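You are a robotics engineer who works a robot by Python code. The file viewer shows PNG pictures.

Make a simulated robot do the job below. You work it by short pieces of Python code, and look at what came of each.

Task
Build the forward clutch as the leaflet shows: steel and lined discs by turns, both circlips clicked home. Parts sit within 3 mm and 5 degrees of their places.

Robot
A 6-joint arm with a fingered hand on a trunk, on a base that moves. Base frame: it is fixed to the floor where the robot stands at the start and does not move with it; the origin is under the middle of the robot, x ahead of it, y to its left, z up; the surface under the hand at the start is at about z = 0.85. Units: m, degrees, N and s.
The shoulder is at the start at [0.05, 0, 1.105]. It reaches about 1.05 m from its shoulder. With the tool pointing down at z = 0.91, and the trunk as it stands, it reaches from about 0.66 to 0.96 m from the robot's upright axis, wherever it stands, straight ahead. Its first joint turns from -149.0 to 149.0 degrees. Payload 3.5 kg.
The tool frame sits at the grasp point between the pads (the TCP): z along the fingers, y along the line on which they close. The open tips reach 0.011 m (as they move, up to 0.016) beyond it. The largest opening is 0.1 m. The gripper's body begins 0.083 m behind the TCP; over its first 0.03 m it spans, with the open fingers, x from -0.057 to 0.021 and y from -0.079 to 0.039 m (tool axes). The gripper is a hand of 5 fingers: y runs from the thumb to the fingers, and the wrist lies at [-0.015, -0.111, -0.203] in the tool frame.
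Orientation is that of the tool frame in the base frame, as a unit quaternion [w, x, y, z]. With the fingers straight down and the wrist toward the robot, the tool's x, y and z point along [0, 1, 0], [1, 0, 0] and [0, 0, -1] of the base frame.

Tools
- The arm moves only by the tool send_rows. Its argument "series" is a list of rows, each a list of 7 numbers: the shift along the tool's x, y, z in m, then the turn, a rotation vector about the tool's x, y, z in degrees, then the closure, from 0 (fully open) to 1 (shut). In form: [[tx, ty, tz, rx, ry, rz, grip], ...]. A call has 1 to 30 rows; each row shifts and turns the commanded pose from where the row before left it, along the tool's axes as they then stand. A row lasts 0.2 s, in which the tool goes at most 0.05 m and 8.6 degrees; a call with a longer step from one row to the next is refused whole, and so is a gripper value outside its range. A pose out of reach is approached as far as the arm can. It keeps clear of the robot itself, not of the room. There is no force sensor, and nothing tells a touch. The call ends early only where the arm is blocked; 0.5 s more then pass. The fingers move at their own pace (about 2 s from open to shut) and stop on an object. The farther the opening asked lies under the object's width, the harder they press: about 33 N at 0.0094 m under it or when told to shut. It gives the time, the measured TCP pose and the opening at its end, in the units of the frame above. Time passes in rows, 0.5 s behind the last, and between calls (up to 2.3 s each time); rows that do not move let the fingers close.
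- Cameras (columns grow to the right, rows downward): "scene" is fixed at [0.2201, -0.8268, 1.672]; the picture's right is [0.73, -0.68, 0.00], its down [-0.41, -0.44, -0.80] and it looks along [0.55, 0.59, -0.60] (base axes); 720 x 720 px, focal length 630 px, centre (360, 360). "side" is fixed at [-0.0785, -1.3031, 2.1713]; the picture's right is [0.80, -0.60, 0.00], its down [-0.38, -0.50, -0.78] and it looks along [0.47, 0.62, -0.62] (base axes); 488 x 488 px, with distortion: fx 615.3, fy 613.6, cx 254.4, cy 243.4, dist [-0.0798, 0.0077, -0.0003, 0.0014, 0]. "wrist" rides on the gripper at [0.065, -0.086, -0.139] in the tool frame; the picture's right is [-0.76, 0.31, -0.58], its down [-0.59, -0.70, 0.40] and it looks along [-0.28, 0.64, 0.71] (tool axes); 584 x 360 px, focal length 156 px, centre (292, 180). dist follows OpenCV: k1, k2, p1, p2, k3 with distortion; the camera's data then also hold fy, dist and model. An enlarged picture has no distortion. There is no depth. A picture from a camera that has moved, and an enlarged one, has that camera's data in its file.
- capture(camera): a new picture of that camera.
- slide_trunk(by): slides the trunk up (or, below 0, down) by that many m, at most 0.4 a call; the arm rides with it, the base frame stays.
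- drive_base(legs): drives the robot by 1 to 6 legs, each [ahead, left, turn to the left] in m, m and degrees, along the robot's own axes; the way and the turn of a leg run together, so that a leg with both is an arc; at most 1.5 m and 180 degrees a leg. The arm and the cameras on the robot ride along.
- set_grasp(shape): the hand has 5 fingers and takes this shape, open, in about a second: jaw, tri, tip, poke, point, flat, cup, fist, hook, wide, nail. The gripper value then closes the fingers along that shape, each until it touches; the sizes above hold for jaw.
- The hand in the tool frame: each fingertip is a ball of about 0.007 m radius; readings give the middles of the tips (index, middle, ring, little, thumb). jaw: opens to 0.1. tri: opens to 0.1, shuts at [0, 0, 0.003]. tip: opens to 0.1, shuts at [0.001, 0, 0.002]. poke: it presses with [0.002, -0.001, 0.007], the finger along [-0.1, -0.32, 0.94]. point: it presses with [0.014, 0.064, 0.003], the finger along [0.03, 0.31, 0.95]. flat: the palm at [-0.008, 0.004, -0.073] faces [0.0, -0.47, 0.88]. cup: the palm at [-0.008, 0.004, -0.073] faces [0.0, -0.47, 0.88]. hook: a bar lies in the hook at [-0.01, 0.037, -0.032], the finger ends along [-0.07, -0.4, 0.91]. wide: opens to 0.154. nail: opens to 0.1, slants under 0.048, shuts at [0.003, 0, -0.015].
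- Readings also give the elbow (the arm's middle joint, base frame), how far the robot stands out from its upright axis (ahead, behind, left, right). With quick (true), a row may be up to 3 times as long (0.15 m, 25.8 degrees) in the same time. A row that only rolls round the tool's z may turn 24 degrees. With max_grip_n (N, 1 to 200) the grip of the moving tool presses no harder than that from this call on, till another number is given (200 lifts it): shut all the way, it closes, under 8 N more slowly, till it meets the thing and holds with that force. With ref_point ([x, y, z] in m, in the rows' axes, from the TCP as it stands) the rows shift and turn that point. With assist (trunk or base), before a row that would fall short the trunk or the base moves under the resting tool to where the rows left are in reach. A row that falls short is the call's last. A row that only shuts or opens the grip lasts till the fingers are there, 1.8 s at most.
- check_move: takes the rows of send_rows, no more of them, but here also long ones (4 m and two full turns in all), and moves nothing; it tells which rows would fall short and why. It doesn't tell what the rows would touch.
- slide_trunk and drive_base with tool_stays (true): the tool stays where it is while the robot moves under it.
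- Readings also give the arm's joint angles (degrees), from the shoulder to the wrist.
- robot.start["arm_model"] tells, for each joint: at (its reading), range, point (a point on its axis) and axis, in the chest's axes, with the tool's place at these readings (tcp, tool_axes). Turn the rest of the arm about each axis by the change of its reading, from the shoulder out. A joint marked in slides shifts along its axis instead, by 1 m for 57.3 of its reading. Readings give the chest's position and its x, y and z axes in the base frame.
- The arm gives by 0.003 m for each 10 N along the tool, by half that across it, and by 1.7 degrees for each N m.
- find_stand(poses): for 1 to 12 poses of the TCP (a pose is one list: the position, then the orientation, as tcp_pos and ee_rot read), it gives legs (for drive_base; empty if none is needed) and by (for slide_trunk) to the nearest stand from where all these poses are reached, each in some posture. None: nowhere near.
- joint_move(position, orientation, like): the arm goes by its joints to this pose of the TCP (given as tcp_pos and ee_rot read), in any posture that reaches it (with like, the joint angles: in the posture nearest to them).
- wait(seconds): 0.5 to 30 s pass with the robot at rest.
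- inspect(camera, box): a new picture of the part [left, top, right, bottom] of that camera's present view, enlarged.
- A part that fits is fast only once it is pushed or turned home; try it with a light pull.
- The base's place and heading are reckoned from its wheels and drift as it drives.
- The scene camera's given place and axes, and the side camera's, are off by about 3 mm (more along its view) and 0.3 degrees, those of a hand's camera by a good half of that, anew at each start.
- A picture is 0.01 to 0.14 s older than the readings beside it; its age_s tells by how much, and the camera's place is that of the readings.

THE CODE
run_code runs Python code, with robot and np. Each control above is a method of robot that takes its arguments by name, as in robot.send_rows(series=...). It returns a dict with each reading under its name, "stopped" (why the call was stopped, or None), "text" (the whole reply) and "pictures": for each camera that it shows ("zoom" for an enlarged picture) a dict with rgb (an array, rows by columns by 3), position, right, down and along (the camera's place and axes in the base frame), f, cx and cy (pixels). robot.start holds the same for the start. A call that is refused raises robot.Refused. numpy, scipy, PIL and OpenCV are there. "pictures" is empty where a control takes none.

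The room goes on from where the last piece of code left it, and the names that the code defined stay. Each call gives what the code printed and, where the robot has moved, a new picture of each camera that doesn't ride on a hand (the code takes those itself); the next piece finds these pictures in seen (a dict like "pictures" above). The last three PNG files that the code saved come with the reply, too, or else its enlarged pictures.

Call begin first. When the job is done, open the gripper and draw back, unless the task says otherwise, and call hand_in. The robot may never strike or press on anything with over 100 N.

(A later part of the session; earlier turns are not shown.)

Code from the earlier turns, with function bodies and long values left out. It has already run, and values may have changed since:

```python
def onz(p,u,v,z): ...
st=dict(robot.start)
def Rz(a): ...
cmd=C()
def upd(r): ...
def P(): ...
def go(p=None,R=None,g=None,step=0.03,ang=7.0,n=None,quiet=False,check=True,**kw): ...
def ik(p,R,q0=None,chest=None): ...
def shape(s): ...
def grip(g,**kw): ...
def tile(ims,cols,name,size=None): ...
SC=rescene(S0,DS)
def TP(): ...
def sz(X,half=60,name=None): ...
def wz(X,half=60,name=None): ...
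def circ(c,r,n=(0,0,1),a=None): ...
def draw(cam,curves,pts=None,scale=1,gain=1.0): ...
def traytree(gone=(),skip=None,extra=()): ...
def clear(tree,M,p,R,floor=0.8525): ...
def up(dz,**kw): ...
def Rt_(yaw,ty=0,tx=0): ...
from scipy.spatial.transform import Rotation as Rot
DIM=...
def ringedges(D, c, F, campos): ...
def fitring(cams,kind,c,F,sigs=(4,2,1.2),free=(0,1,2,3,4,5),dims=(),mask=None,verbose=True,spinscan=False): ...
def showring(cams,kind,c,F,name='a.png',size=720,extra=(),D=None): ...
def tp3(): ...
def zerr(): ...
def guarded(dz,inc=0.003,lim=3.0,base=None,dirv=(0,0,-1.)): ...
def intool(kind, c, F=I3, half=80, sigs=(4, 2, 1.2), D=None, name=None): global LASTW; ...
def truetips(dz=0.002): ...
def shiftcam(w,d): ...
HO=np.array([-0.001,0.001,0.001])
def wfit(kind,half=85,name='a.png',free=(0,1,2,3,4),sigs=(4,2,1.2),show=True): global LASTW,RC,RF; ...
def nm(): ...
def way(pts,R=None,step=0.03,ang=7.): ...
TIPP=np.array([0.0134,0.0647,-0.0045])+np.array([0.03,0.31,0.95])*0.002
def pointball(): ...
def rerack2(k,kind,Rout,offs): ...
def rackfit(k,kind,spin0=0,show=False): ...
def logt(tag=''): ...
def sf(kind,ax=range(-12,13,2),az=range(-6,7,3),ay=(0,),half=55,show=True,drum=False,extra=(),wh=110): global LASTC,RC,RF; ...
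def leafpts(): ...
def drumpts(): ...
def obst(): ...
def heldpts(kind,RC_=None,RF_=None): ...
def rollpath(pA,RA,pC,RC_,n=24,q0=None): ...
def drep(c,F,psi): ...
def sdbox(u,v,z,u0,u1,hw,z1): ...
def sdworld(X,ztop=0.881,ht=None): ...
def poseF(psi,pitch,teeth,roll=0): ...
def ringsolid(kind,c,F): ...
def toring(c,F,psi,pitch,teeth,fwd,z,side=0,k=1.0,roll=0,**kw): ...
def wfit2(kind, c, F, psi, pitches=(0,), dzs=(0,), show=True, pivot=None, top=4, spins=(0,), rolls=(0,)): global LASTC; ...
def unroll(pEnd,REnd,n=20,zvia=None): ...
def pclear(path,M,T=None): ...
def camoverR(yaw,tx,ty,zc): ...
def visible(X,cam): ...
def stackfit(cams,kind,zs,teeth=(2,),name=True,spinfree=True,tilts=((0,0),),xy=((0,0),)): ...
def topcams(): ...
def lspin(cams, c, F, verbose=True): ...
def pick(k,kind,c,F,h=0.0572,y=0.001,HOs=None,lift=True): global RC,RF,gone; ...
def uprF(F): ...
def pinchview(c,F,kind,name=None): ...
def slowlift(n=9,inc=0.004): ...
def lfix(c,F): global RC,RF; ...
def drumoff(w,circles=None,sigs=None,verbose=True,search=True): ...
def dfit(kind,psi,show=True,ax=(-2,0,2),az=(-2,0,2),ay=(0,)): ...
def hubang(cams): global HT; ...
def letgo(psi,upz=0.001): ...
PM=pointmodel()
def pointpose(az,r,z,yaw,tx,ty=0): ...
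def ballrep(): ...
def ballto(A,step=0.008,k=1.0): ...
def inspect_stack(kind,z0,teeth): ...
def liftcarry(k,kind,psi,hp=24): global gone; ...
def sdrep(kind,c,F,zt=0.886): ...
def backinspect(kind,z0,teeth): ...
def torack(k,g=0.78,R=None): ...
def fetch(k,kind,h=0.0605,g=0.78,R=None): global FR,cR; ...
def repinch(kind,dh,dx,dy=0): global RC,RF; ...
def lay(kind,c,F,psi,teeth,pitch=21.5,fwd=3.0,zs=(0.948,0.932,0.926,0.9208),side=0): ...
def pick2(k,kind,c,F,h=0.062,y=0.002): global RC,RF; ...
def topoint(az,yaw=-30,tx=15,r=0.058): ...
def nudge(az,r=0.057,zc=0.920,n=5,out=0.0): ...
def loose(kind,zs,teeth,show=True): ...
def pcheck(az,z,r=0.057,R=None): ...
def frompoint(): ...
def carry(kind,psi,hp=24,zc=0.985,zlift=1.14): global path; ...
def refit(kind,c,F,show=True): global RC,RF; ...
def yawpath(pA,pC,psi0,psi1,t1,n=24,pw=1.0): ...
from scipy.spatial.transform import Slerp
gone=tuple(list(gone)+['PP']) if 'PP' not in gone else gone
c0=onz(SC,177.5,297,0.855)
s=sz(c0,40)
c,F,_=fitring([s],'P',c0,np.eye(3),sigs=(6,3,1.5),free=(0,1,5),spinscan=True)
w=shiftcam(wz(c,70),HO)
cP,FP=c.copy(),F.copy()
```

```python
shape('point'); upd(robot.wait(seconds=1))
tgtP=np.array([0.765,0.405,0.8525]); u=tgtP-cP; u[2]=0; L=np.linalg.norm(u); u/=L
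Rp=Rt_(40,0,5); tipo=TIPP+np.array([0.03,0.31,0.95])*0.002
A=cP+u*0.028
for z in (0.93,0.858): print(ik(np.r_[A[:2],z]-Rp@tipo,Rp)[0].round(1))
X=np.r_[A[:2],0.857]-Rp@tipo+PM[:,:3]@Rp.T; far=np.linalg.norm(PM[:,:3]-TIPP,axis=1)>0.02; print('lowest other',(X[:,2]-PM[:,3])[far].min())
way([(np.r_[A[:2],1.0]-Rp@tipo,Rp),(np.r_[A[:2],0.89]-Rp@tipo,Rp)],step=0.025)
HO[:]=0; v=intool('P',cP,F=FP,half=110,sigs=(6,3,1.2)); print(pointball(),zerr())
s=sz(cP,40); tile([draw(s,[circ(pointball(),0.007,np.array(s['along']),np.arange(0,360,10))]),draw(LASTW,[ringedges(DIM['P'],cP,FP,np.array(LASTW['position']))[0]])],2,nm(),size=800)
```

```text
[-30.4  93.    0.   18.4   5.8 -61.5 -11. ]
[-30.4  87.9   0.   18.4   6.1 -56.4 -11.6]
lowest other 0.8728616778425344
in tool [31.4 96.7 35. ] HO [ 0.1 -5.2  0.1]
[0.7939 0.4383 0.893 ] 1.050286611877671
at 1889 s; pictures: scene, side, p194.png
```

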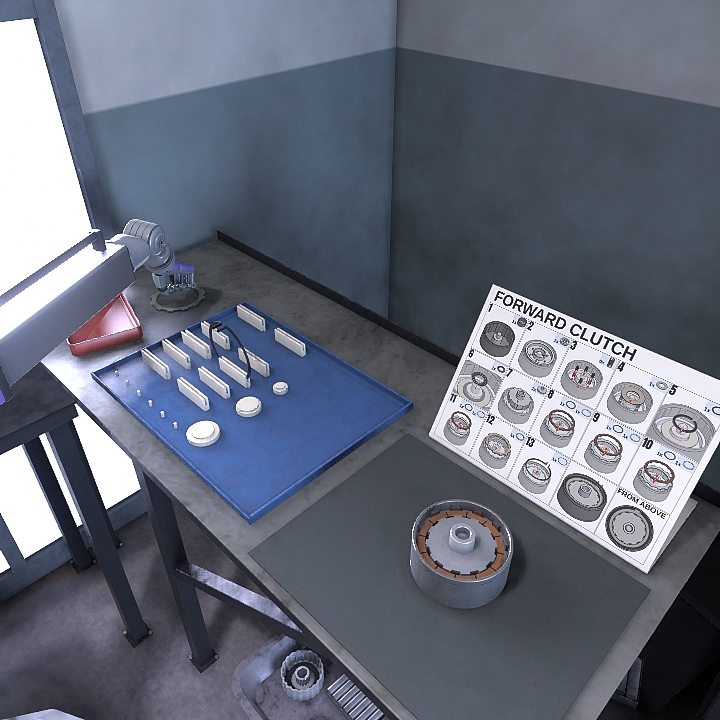

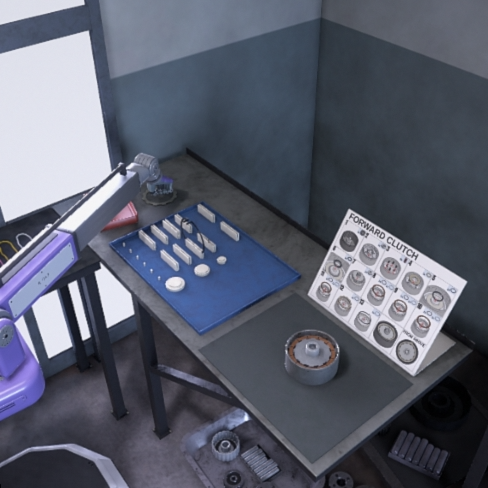

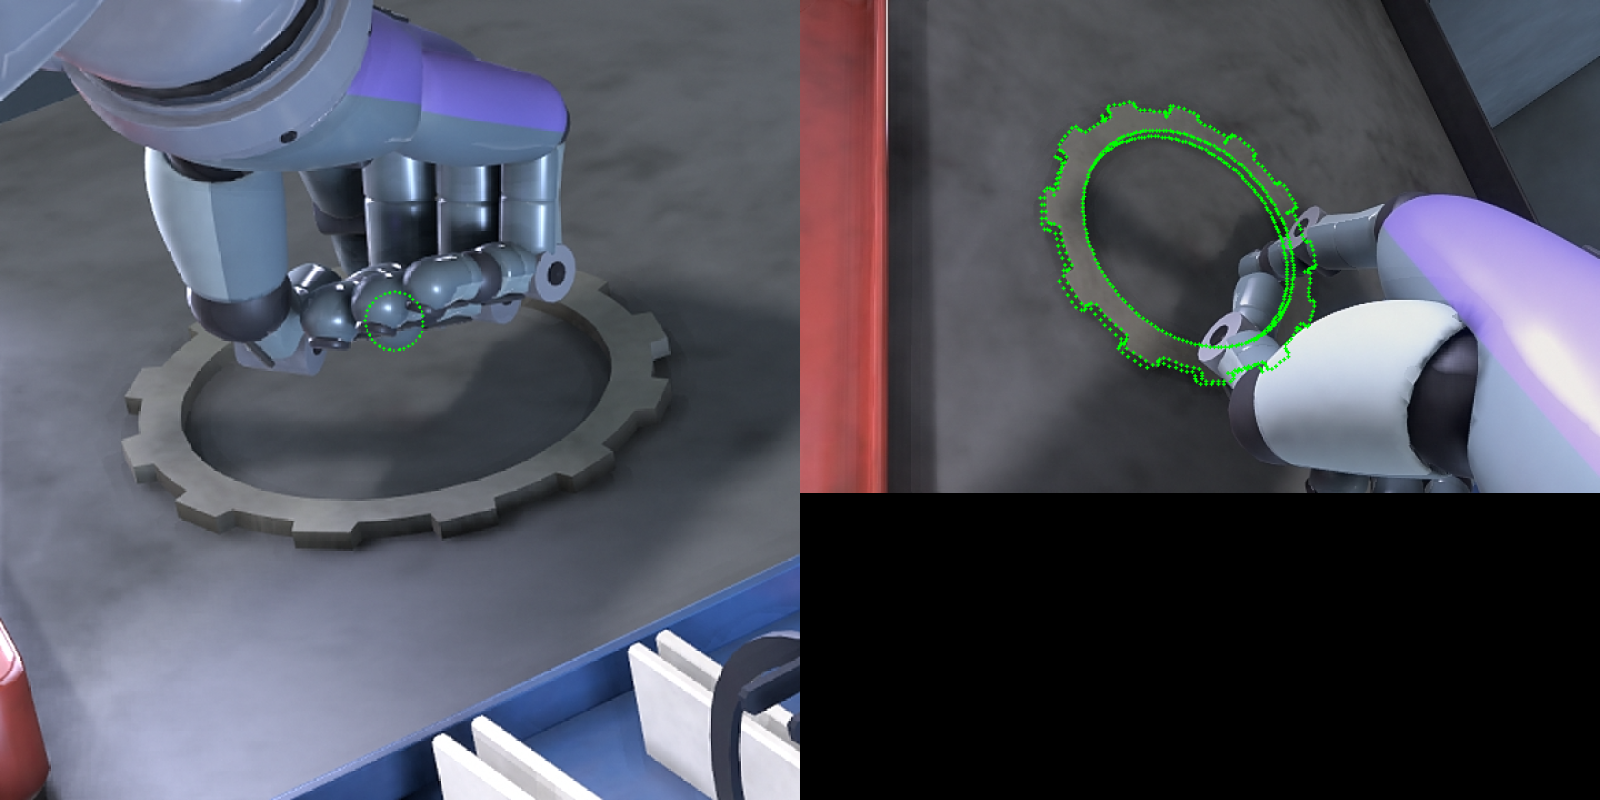

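```python
def segpts(a,b,zs,n=80): return np.vstack([np.c_[np.linspace(a,b,n),np.full(n,z)] for z in zs])
EXO=np.vstack([segpts((0.513,0.305),(0.9,0.318),(0.855,0.868)),segpts((0.66,0.357),(0.699,0.568),(0.85,0.87,0.895)),segpts((0.66,0.357),(0.511,0.397),(0.85,0.87,0.895))])
T=traytree(gone,None,[EXO])
B=tgtP+u*0.0465
for yw,tx in ((40,5),(40,15),(30,15),(20,15),(30,20),(20,20)):
    Re=Rt_(yw,0,tx); pe=np.r_[B[:2],0.8575]-Re@tipo; print(yw,tx,'%.0f'%(clear(T,PM,pe,Re)*1000),ik(pe,Re)[0].round(1))
```

```text
40 5 -0 [-26.8  87.6   0.   13.6   8.4 -56.6 -16. ]
40 15 0 [-27.5  89.6   0.   15.8   5.  -68.1 -13.6]
30 15 0 [-29.   89.6   0.   15.3   0.4 -67.5  -1.2]
20 15 0 [-30.6  89.6   0.   15.1  -4.3 -67.9  11.4]
30 20 0 [-29.1  90.3   0.   16.6   0.3 -73.3  -1.1]
20 20 0 [-30.4  90.3   0.   16.4  -3.1 -73.5  10.7]
at 1889 s; pictures: none, as the robot has not moved
```

```python
for yw,tx in ((40,5),(30,15),(20,15),(10,15),(10,25)):
    Re=Rt_(yw,0,tx); pe=np.r_[B[:2],0.8575]-Re@tipo; X=pe+PM[:,:3]@Re.T; dd,ii=T.query(X); dd=dd-PM[:,3]; j=dd.argmin()
    print(yw,tx,'%.0f'%(dd[j]*1000),PM[j].round(3),T.data[ii[j]].round(3),ik(pe,Re)[0].round(1))
```

```text
40 5 13 [-0.028  0.013 -0.037  0.008] [0.73  0.294 0.878] [-26.8  87.6   0.   13.6   8.4 -56.6 -16. ]
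30 15 21 [-0.03   0.024 -0.035  0.008] [0.73  0.294 0.878] [-29.   89.6   0.   15.3   0.4 -67.5  -1.2]
20 15 22 [-0.03   0.024 -0.035  0.008] [0.723 0.294 0.878] [-30.6  89.6   0.   15.1  -4.3 -67.9  11.4]
10 15 24 [ 0.018  0.002 -0.043  0.01 ] [0.662 0.368 0.895] [-32.3  89.6   0.   15.2  -8.7 -69.2  23.8]
10 25 29 [-0.03   0.024 -0.035  0.008] [0.723 0.294 0.878] [-31.1  90.8   0.   17.5  -4.4 -79.6  21.3]
at 1889 s; pictures: none, as the robot has not moved
```

```python
ballto(np.r_[A[:2],0.868],step=0.008); print(pointball(),zerr())
ok=guarded(0.016,inc=0.002,lim=2.2); print(pointball(),zerr(),st['fingertips'][0])
```

```text
[0.7911 0.4473 0.8682] 1.492958651861831
free [np.float64(-1.2), np.float64(0.3), np.float64(-1.1), np.float64(-0.5), np.float64(-0.6), np.float64(-1.8), np.float64(0.7), np.float64(0.7)]
[0.7897 0.4476 0.8528] 2.1929586518608657 [0.0138, 0.0627, -0.0047]
at 1895 s; pictures: scene, side
```

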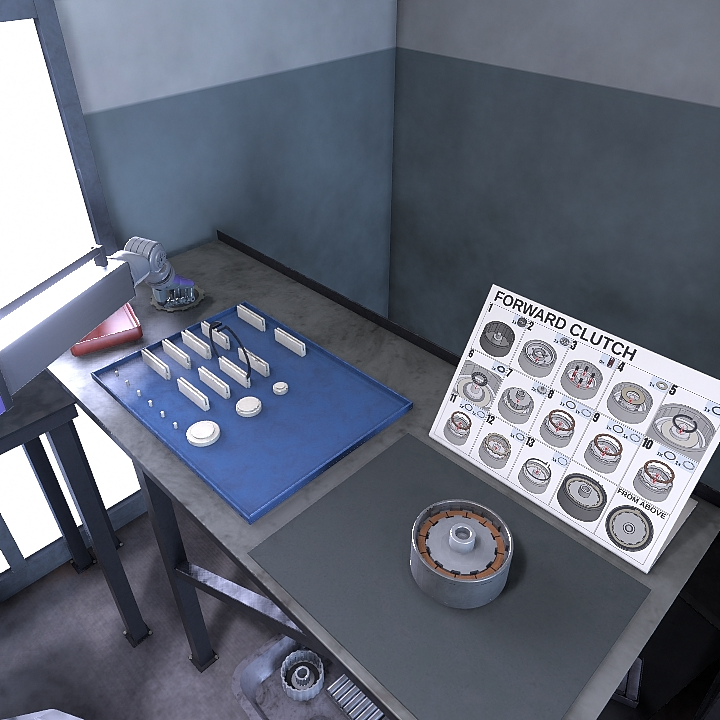

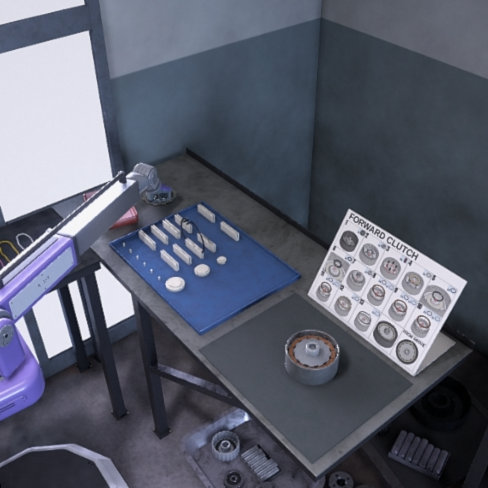

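```python
go(cmd.p+[0,0,0.0025],quiet=True)
b0=pointball(); bc=cmd.p+cmd.R@tipo; R0_=cmd.R.copy(); Re=Rt_(27,0,14)
sl=Slerp([0,1],Rot.from_matrix([R0_,Re])); dB=np.r_[B[:2]-b0[:2],0]; ims=[]
for seg_ in ((0.1,0.2,0.3),(0.4,0.5,0.6),(0.7,0.8,0.9,1.0)):
    way([(bc+dB*s-sl(s).as_matrix()@tipo,sl(s).as_matrix()) for s in seg_],step=0.005,ang=2); print(pointball().round(4),round(zerr(),1),st['fingertips'][0]); ims.append(wz(pointball(),110)['rgb'])
ims.append(sz(tgtP,45)['rgb']); tile(ims,2,nm(),size=700)
```

```text
[0.7773 0.4242 0.8535] -0.6 [0.0135, 0.0652, -0.0047]
[0.7594 0.3992 0.8521] 0.4 [0.0144, 0.0622, -0.0021]
[0.7385 0.366  0.8527] 1.3 [0.0144, 0.0622, -0.0021]
at 1901 s; pictures: scene, side, p195.png
```

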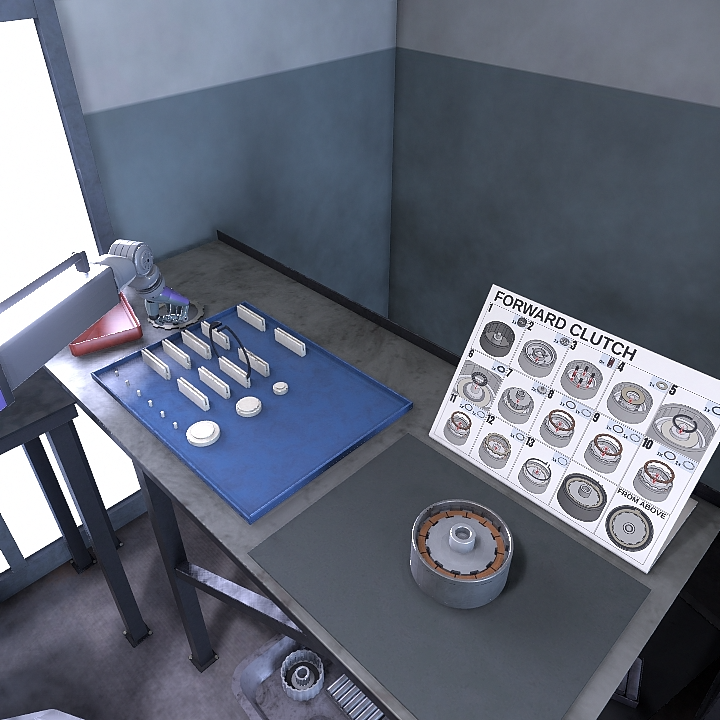

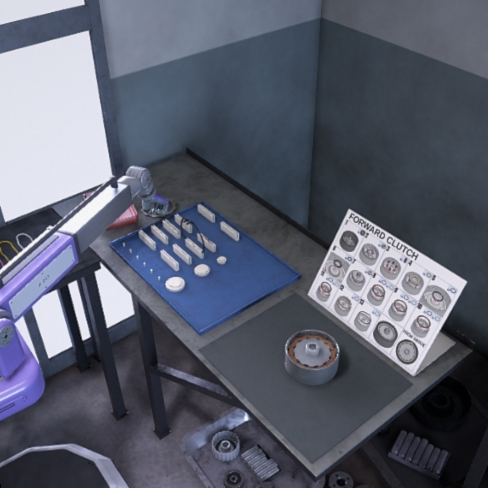

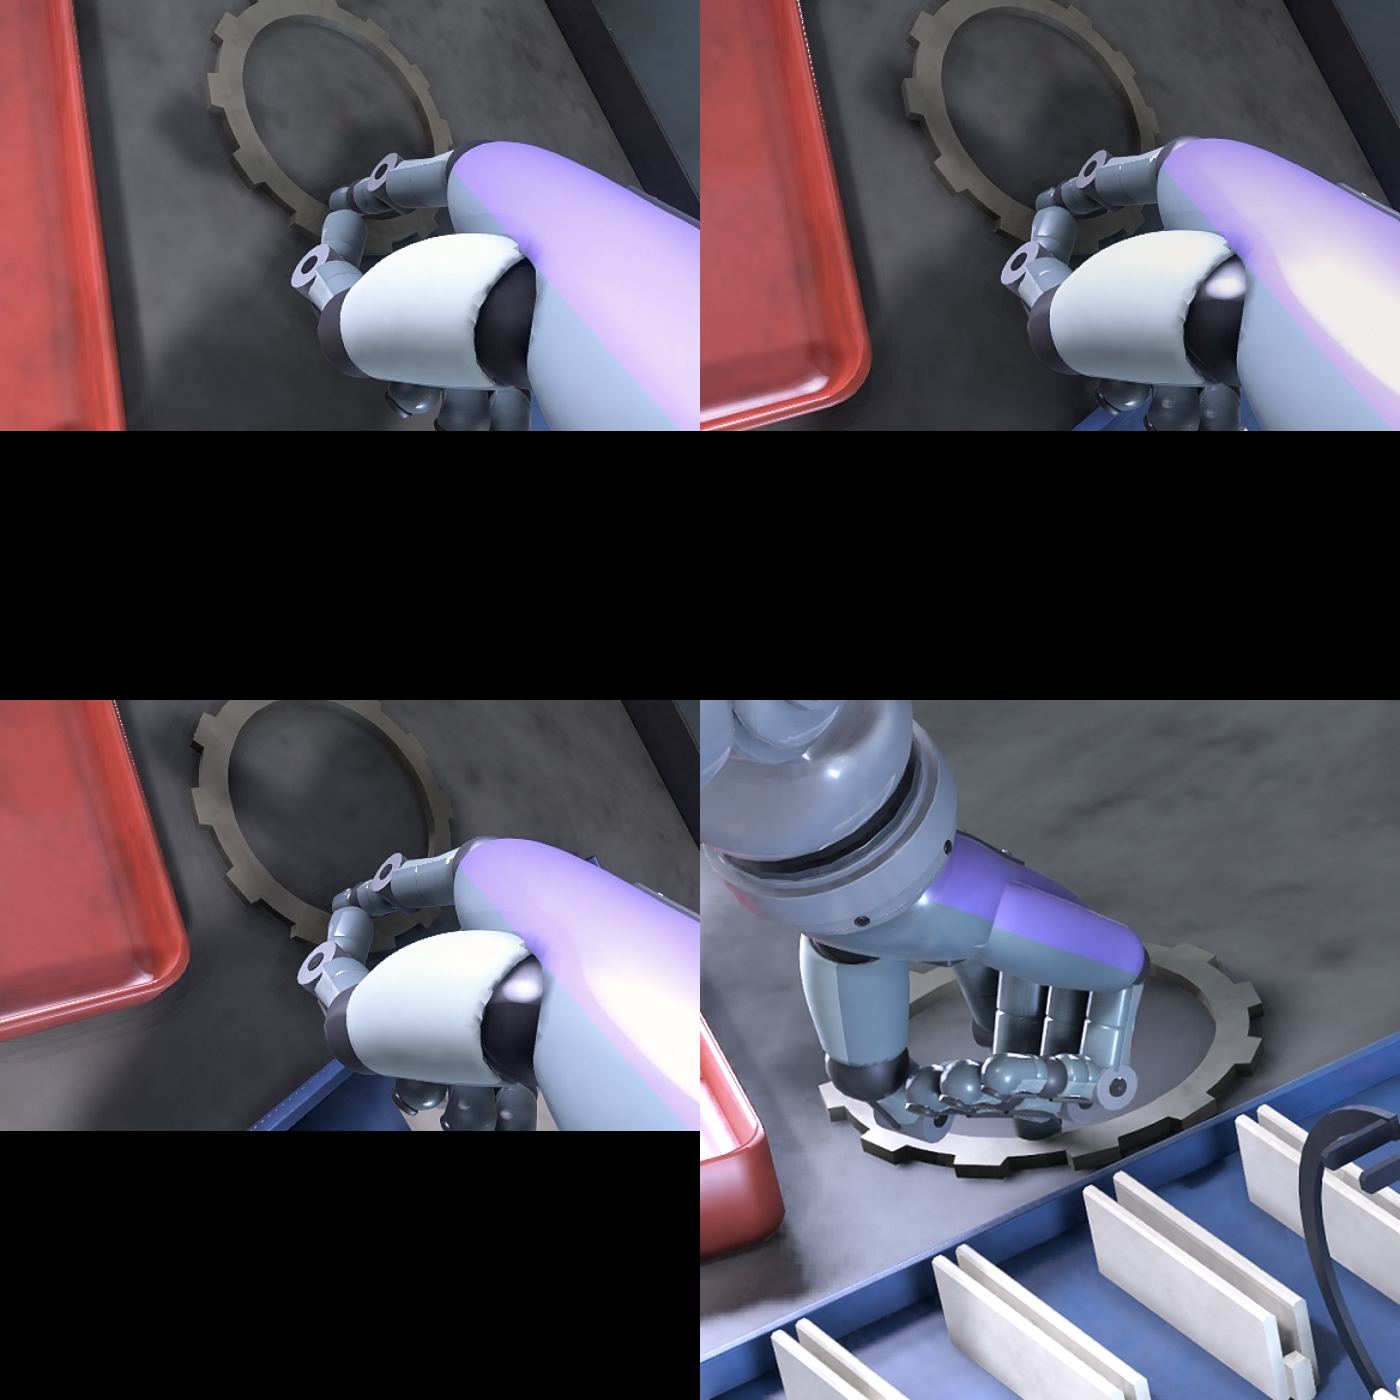

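```python
go(cmd.p-u*0.004,quiet=True); up(0.02,step=0.005,quiet=True); up(0.05,step=0.02,quiet=True)
yawP=30; RP_=Rt_(yawP)
way([(np.array([0.765,0.405,0.95]),RP_)],step=0.02)
def tips(): return (np.array(st['fingertips'])*1000).round(1).tolist()
shape('wide'); upd(robot.wait(seconds=1)); print('wide',0,tips(),st['finger_gap'])
for g in (0.12,0.2,0.25):
    grip(g); upd(robot.wait(seconds=0.5)); print('wide',g,tips(),st['finger_gap'])
    if g==0.2: imw=sz(P()+[0,0,0.02],60)['rgb']; imw2=wz(P(),130)['rgb']
shape('tri'); upd(robot.wait(seconds=1)); print('tri',0,tips(),st['finger_gap'])
for g in (0.12,0.22,0.3):
    grip(g); upd(robot.wait(seconds=0.5)); print('tri',g,tips(),st['finger_gap'])
    if g==0.22: imt=sz(P()+[0,0,0.02],60)['rgb']; imt2=wz(P(),130)['rgb']
tile([imw,imw2,imt,imt2],2,nm(),size=750)
```

```text
wide 0 [[6.5, 81.8, -19.7], [-10.5, 83.8, -16.9], [-28.1, 85.0, -19.2], [-46.9, 76.1, -42.4], [-0.6, -84.7, -14.1]] 0.1538
wide 0.12 [[5.7, 73.8, -11.5], [-10.4, 75.5, -8.0], [-26.9, 76.0, -10.6], [-44.8, 68.8, -33.2], [0.3, -77.1, -7.3]] 0.1357
wide 0.2 [[7.4, 66.8, -7.3], [-11.5, 67.3, -2.4], [-27.0, 69.1, -6.8], [-43.9, 64.3, -28.8], [0.3, -69.9, -2.6]] 0.1219
wide 0.25 [[6.3, 63.3, -3.7], [-10.6, 65.0, 0.1], [-26.9, 65.1, -3.6], [-43.0, 61.3, -26.2], [0.0, -65.8, -0.9]] 0.1147
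tri 0 [[7.5, 55.0, -0.1], [-8.1, 57.2, 3.9], [-23.2, -15.9, -41.0], [-33.9, -16.1, -47.2], [0.1, -58.6, 2.9]] 0.1
tri 0.12 [[8.5, 50.8, 1.3], [-9.3, 51.4, 4.0], [-23.2, -15.9, -41.0], [-33.9, -16.1, -47.2], [-0.2, -52.5, 2.4]] 0.089
tri 0.22 [[8.9, 46.2, 3.1], [-9.0, 45.8, 4.2], [-23.2, -15.9, -41.0], [-33.4, -16.0, -47.5], [-0.6, -47.1, 2.8]] 0.0782
tri 0.3 [[9.6, 42.1, 3.2], [-8.9, 41.8, 4.3], [-23.6, -16.9, -41.0], [-32.9, -16.5, -49.3], [0.7, -43.6, 3.3]] 0.0679
at 1920 s; pictures: scene, side, p196.png
```

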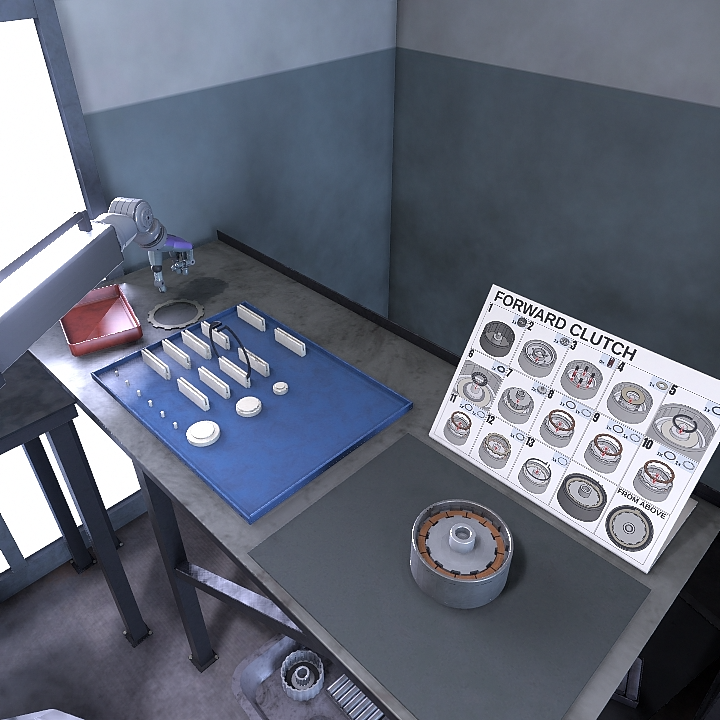

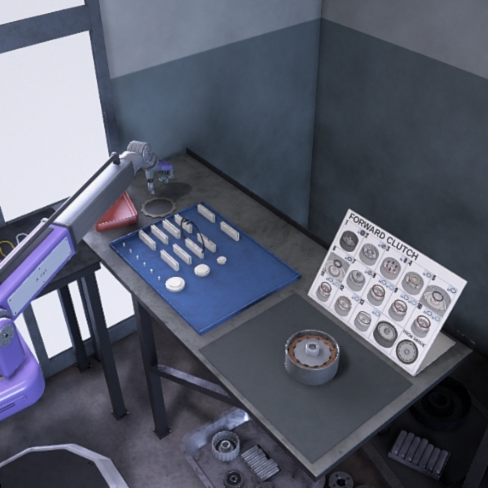

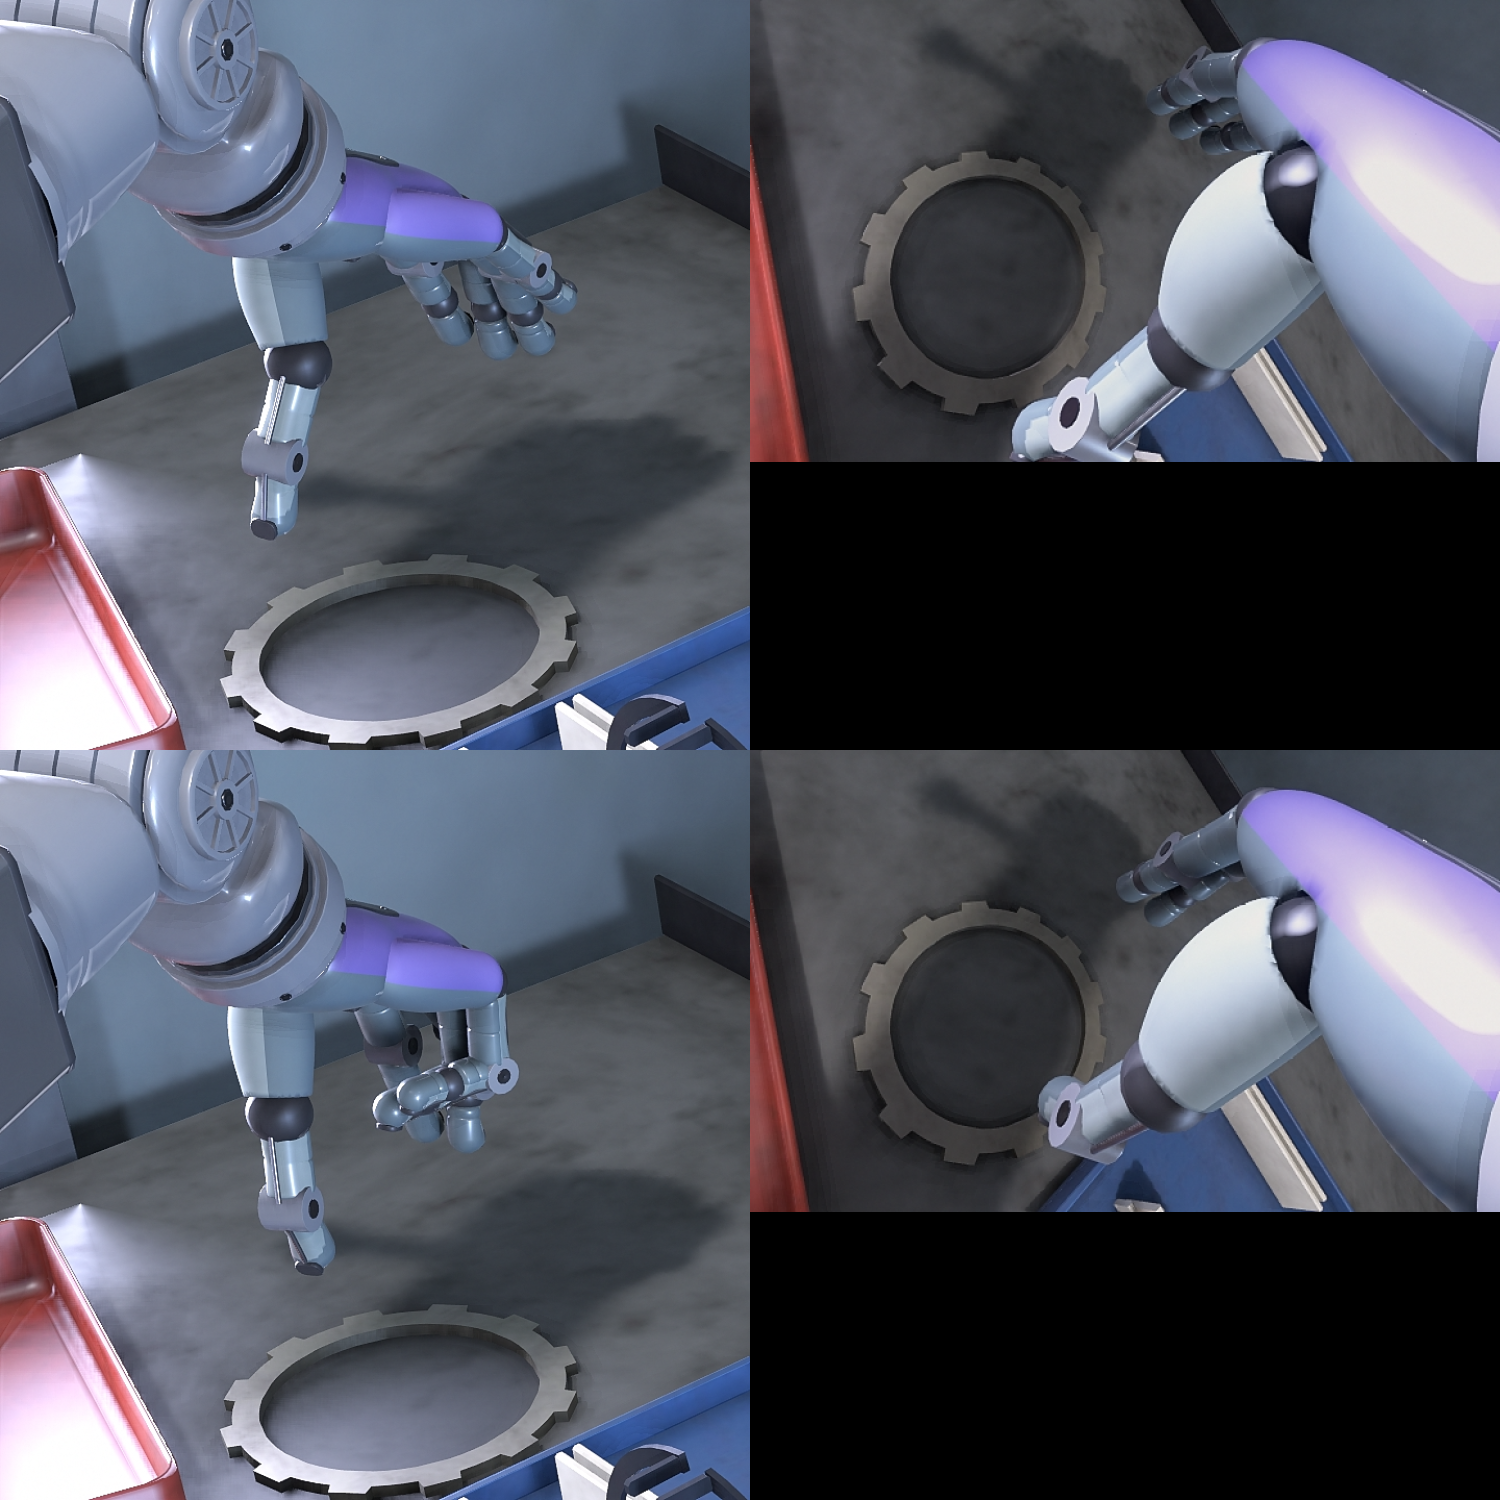

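```python
s=sz(tgtP,42)
c,F,_=fitring([s],'P',tgtP,Rz(14),sigs=(8,5,3,1.5),free=(0,1,5),spinscan=True,mask=lambda X:X[:,1]>0.36)
cP,FP=c.copy(),F.copy(); print(np.degrees(np.arctan2(F[1,0],F[0,0]))%30)
HO[:]=[0,-0.003,0]; intool('P',cP,F=FP,half=90,sigs=(6,3,1.2))
grip(0.36)
def overP(z,step=0.01):
    p,R=TP(); go(cmd.p+np.r_[cP[:2],z]-(p+HO),step=step,quiet=True)
overP(0.90); intool('P',cP,F=FP,half=100,sigs=(4,2,1.2)); overP(0.875,0.006); intool('P',cP,F=FP,half=110,sigs=(3,1.2)); logt()
showring([sz(cP,42),LASTW],'P',cP,FP,name=nm(),size=800); print(((truetips()-cP)*1000).round(1),np.round(st['joint angles'],1))
```

```text
ring c [0.7638 0.4061 0.8525] n [0. 0. 1.] score 0.888 {}
13.367017144395085
in tool [ 9.4  0.4 99.6] HO [-0.5 -4.7  1.5]
in tool [-1.3 -0.7 47.9] HO [-0.6 -4.1  1.4]
in tool [ 0.1 -1.2 21.2] HO [-0.4 -4.2  1.3]
 1923.6 [[9.5, 39.2, 3.7], [-10.1, 38.7, 4.0], [0.6, -39.6, 2.5]] 0.0632 [ 9.5 -2.  -0.1]
[[ 30.4  28.2  15.5]
 [ 39.7  10.9  15.2]
 [-33.6 -18.6  16.7]] [-31.7  88.1   0.   18.4  -1.5 -51.1   2.8]
at 1924 s; pictures: scene, side, p197.png
```

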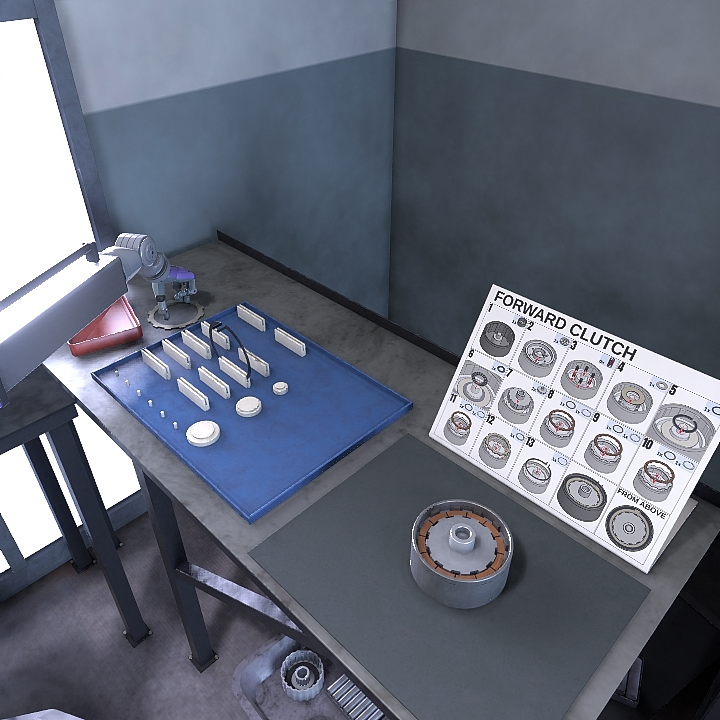

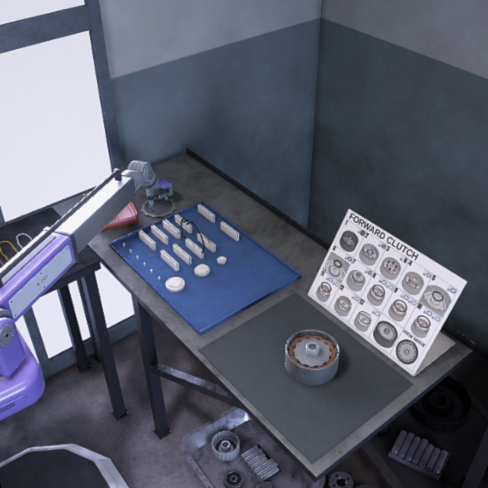

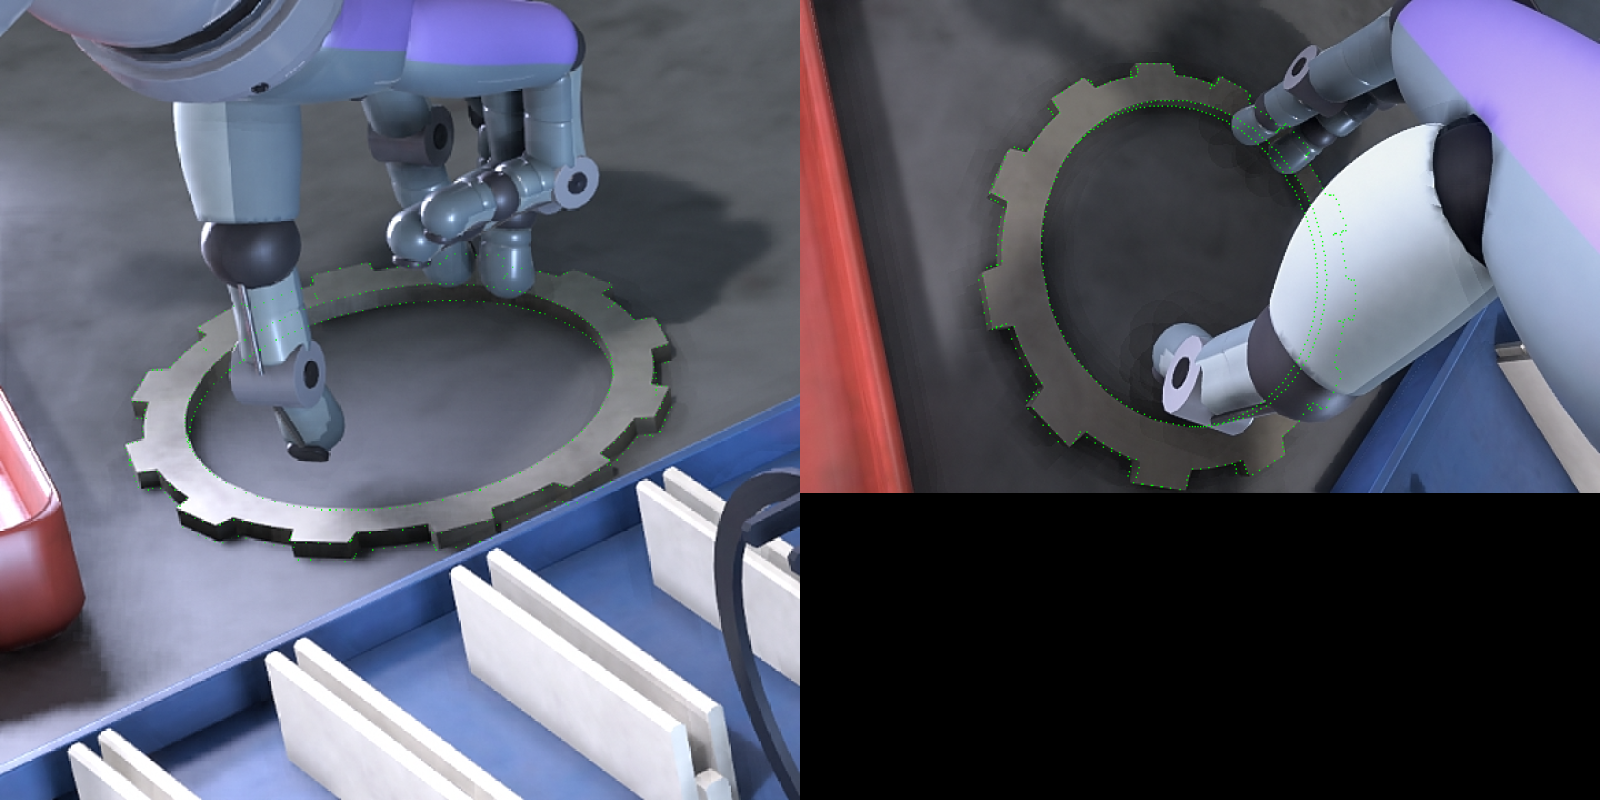

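```python
ok=guarded(0.014,inc=0.002,lim=2.0,base=0.0); logt(); intool('P',cP,F=FP,half=110,sigs=(3,1.2)); print(((truetips()-cP)*1000).round(1))
a=sz(cP,42)['rgb']
grip(0.26); logt(); grip(0.2); upd(robot.wait(seconds=0.5)); logt(); b=sz(cP,42)['rgb']
grip(0.12); upd(robot.wait(seconds=0.5)); logt(); tile([a,b,sz(cP,42)['rgb'],wz(cP,110)['rgb']],2,nm(),size=750)
```

```text
contact after 14.0 mm [np.float64(0.7), np.float64(-0.3), np.float64(0.9), np.float64(0.3), np.float64(-1.6), np.float64(0.2), np.float64(3.5)]
 1927.6 [[9.5, 39.2, 3.7], [-10.1, 38.7, 4.0], [-0.5, -40.0, 1.8]] 0.0664 [ 6.8 -2.5  3.5]
in tool [ 0.1 -1.5  9.6] HO [ 1.2 -3.9  1.9]
[[ 30.7  28.3   3.9]
 [ 40.   11.    3.6]
 [-33.1 -19.7   5.8]]
 1928.9 [[9.7, 43.3, 2.7], [-9.5, 44.2, 3.8], [0.8, -44.8, 3.3]] 0.0724 [ 7.  -2.1  3.6]
 1930.4 [[8.7, 46.0, 3.2], [-9.5, 44.4, 4.7], [-0.1, -45.7, 3.0]] 0.0811 [ 6.6 -2.2  3.9]
 1932.7 [[8.8, 51.1, 0.8], [-9.2, 47.0, 3.5], [-0.1, -45.7, 3.0]] 0.0798 [ 7.6 -2.8  4.4]
at 1934 s; pictures: scene, side, p198.png
```

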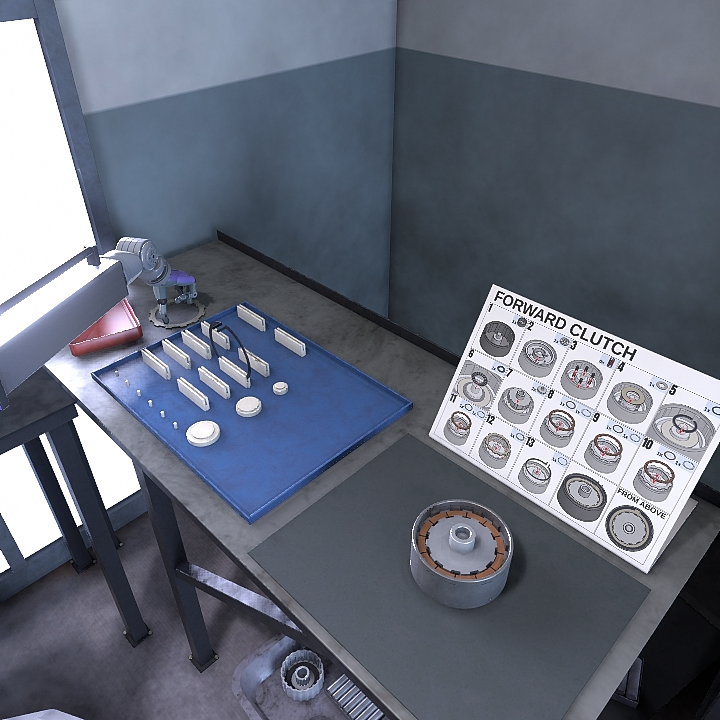

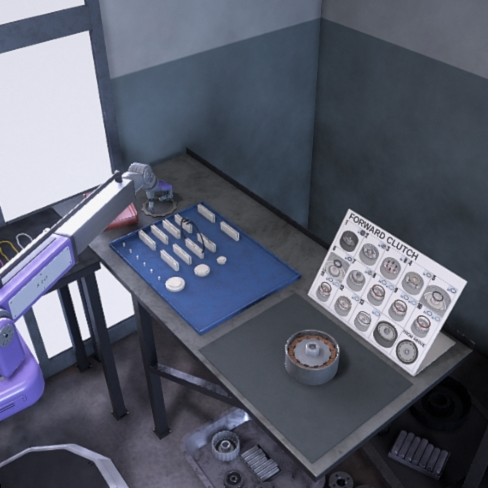

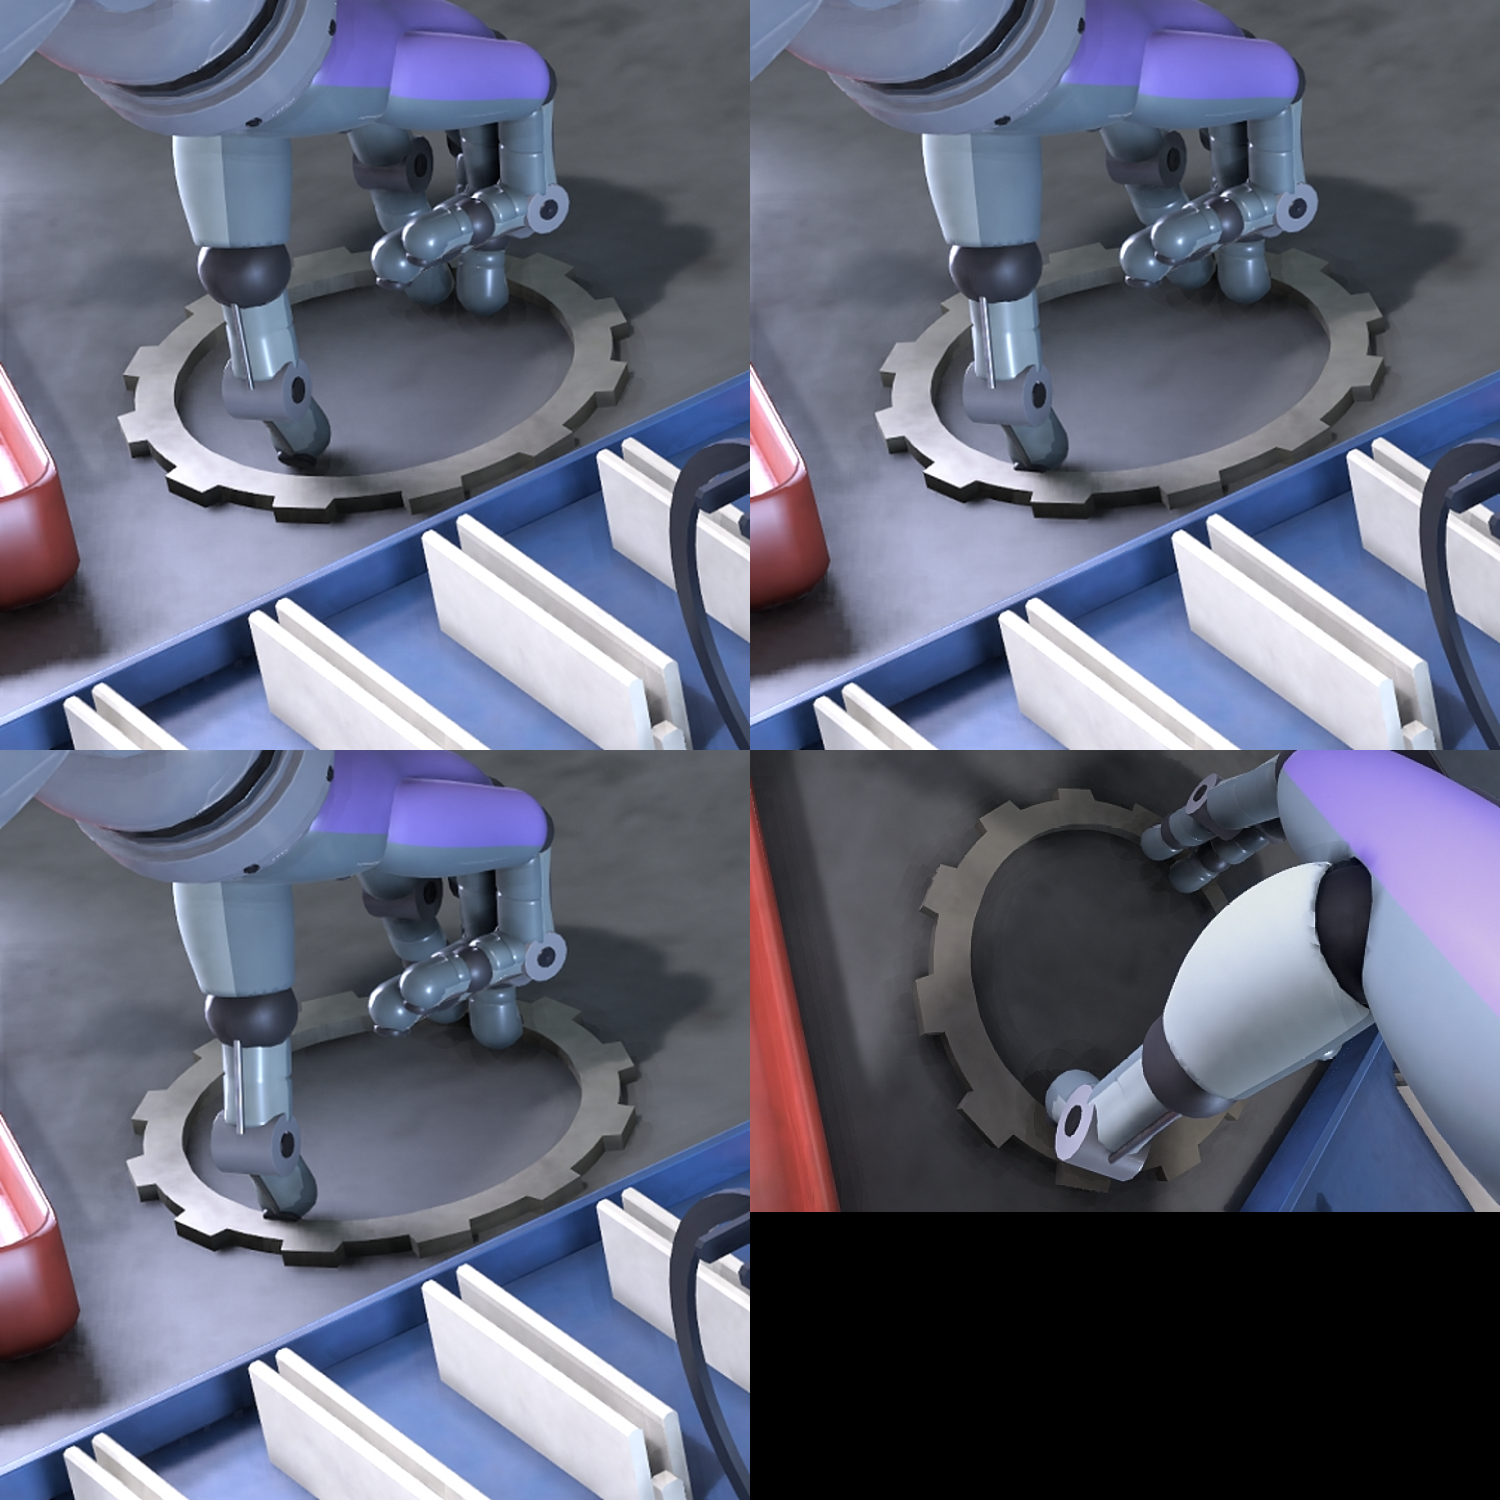

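```python
ims=[]
for i in range(3):
    go(cmd.p+[0,0,0.004],step=0.002,quiet=True); logt(); ims.append(sz(cP,42)['rgb'])
ims.append(wz(cP,110)['rgb']); tile(ims,2,nm(),size=750)
```

```text
1937.0 [[8.8, 51.1, 0.8], [-10.5, 70.3, -1.0], [1.9, -60.8, 0.6]] 0.0845 [ 7.6 -2.6  0.2]
 1938.0 [[8.8, 51.1, 0.8], [-10.0, 50.6, 3.3], [-0.1, -50.6, 2.5]] 0.081 [ 6.5 -5.1 -0.4]
 1939.4 [[8.8, 51.1, 0.8], [-10.0, 50.6, 3.3], [-0.2, -52.0, 3.3]] 0.0819 [ 7.3 -2.9 -0. ]
at 1939 s; pictures: scene, side, p199.png
```

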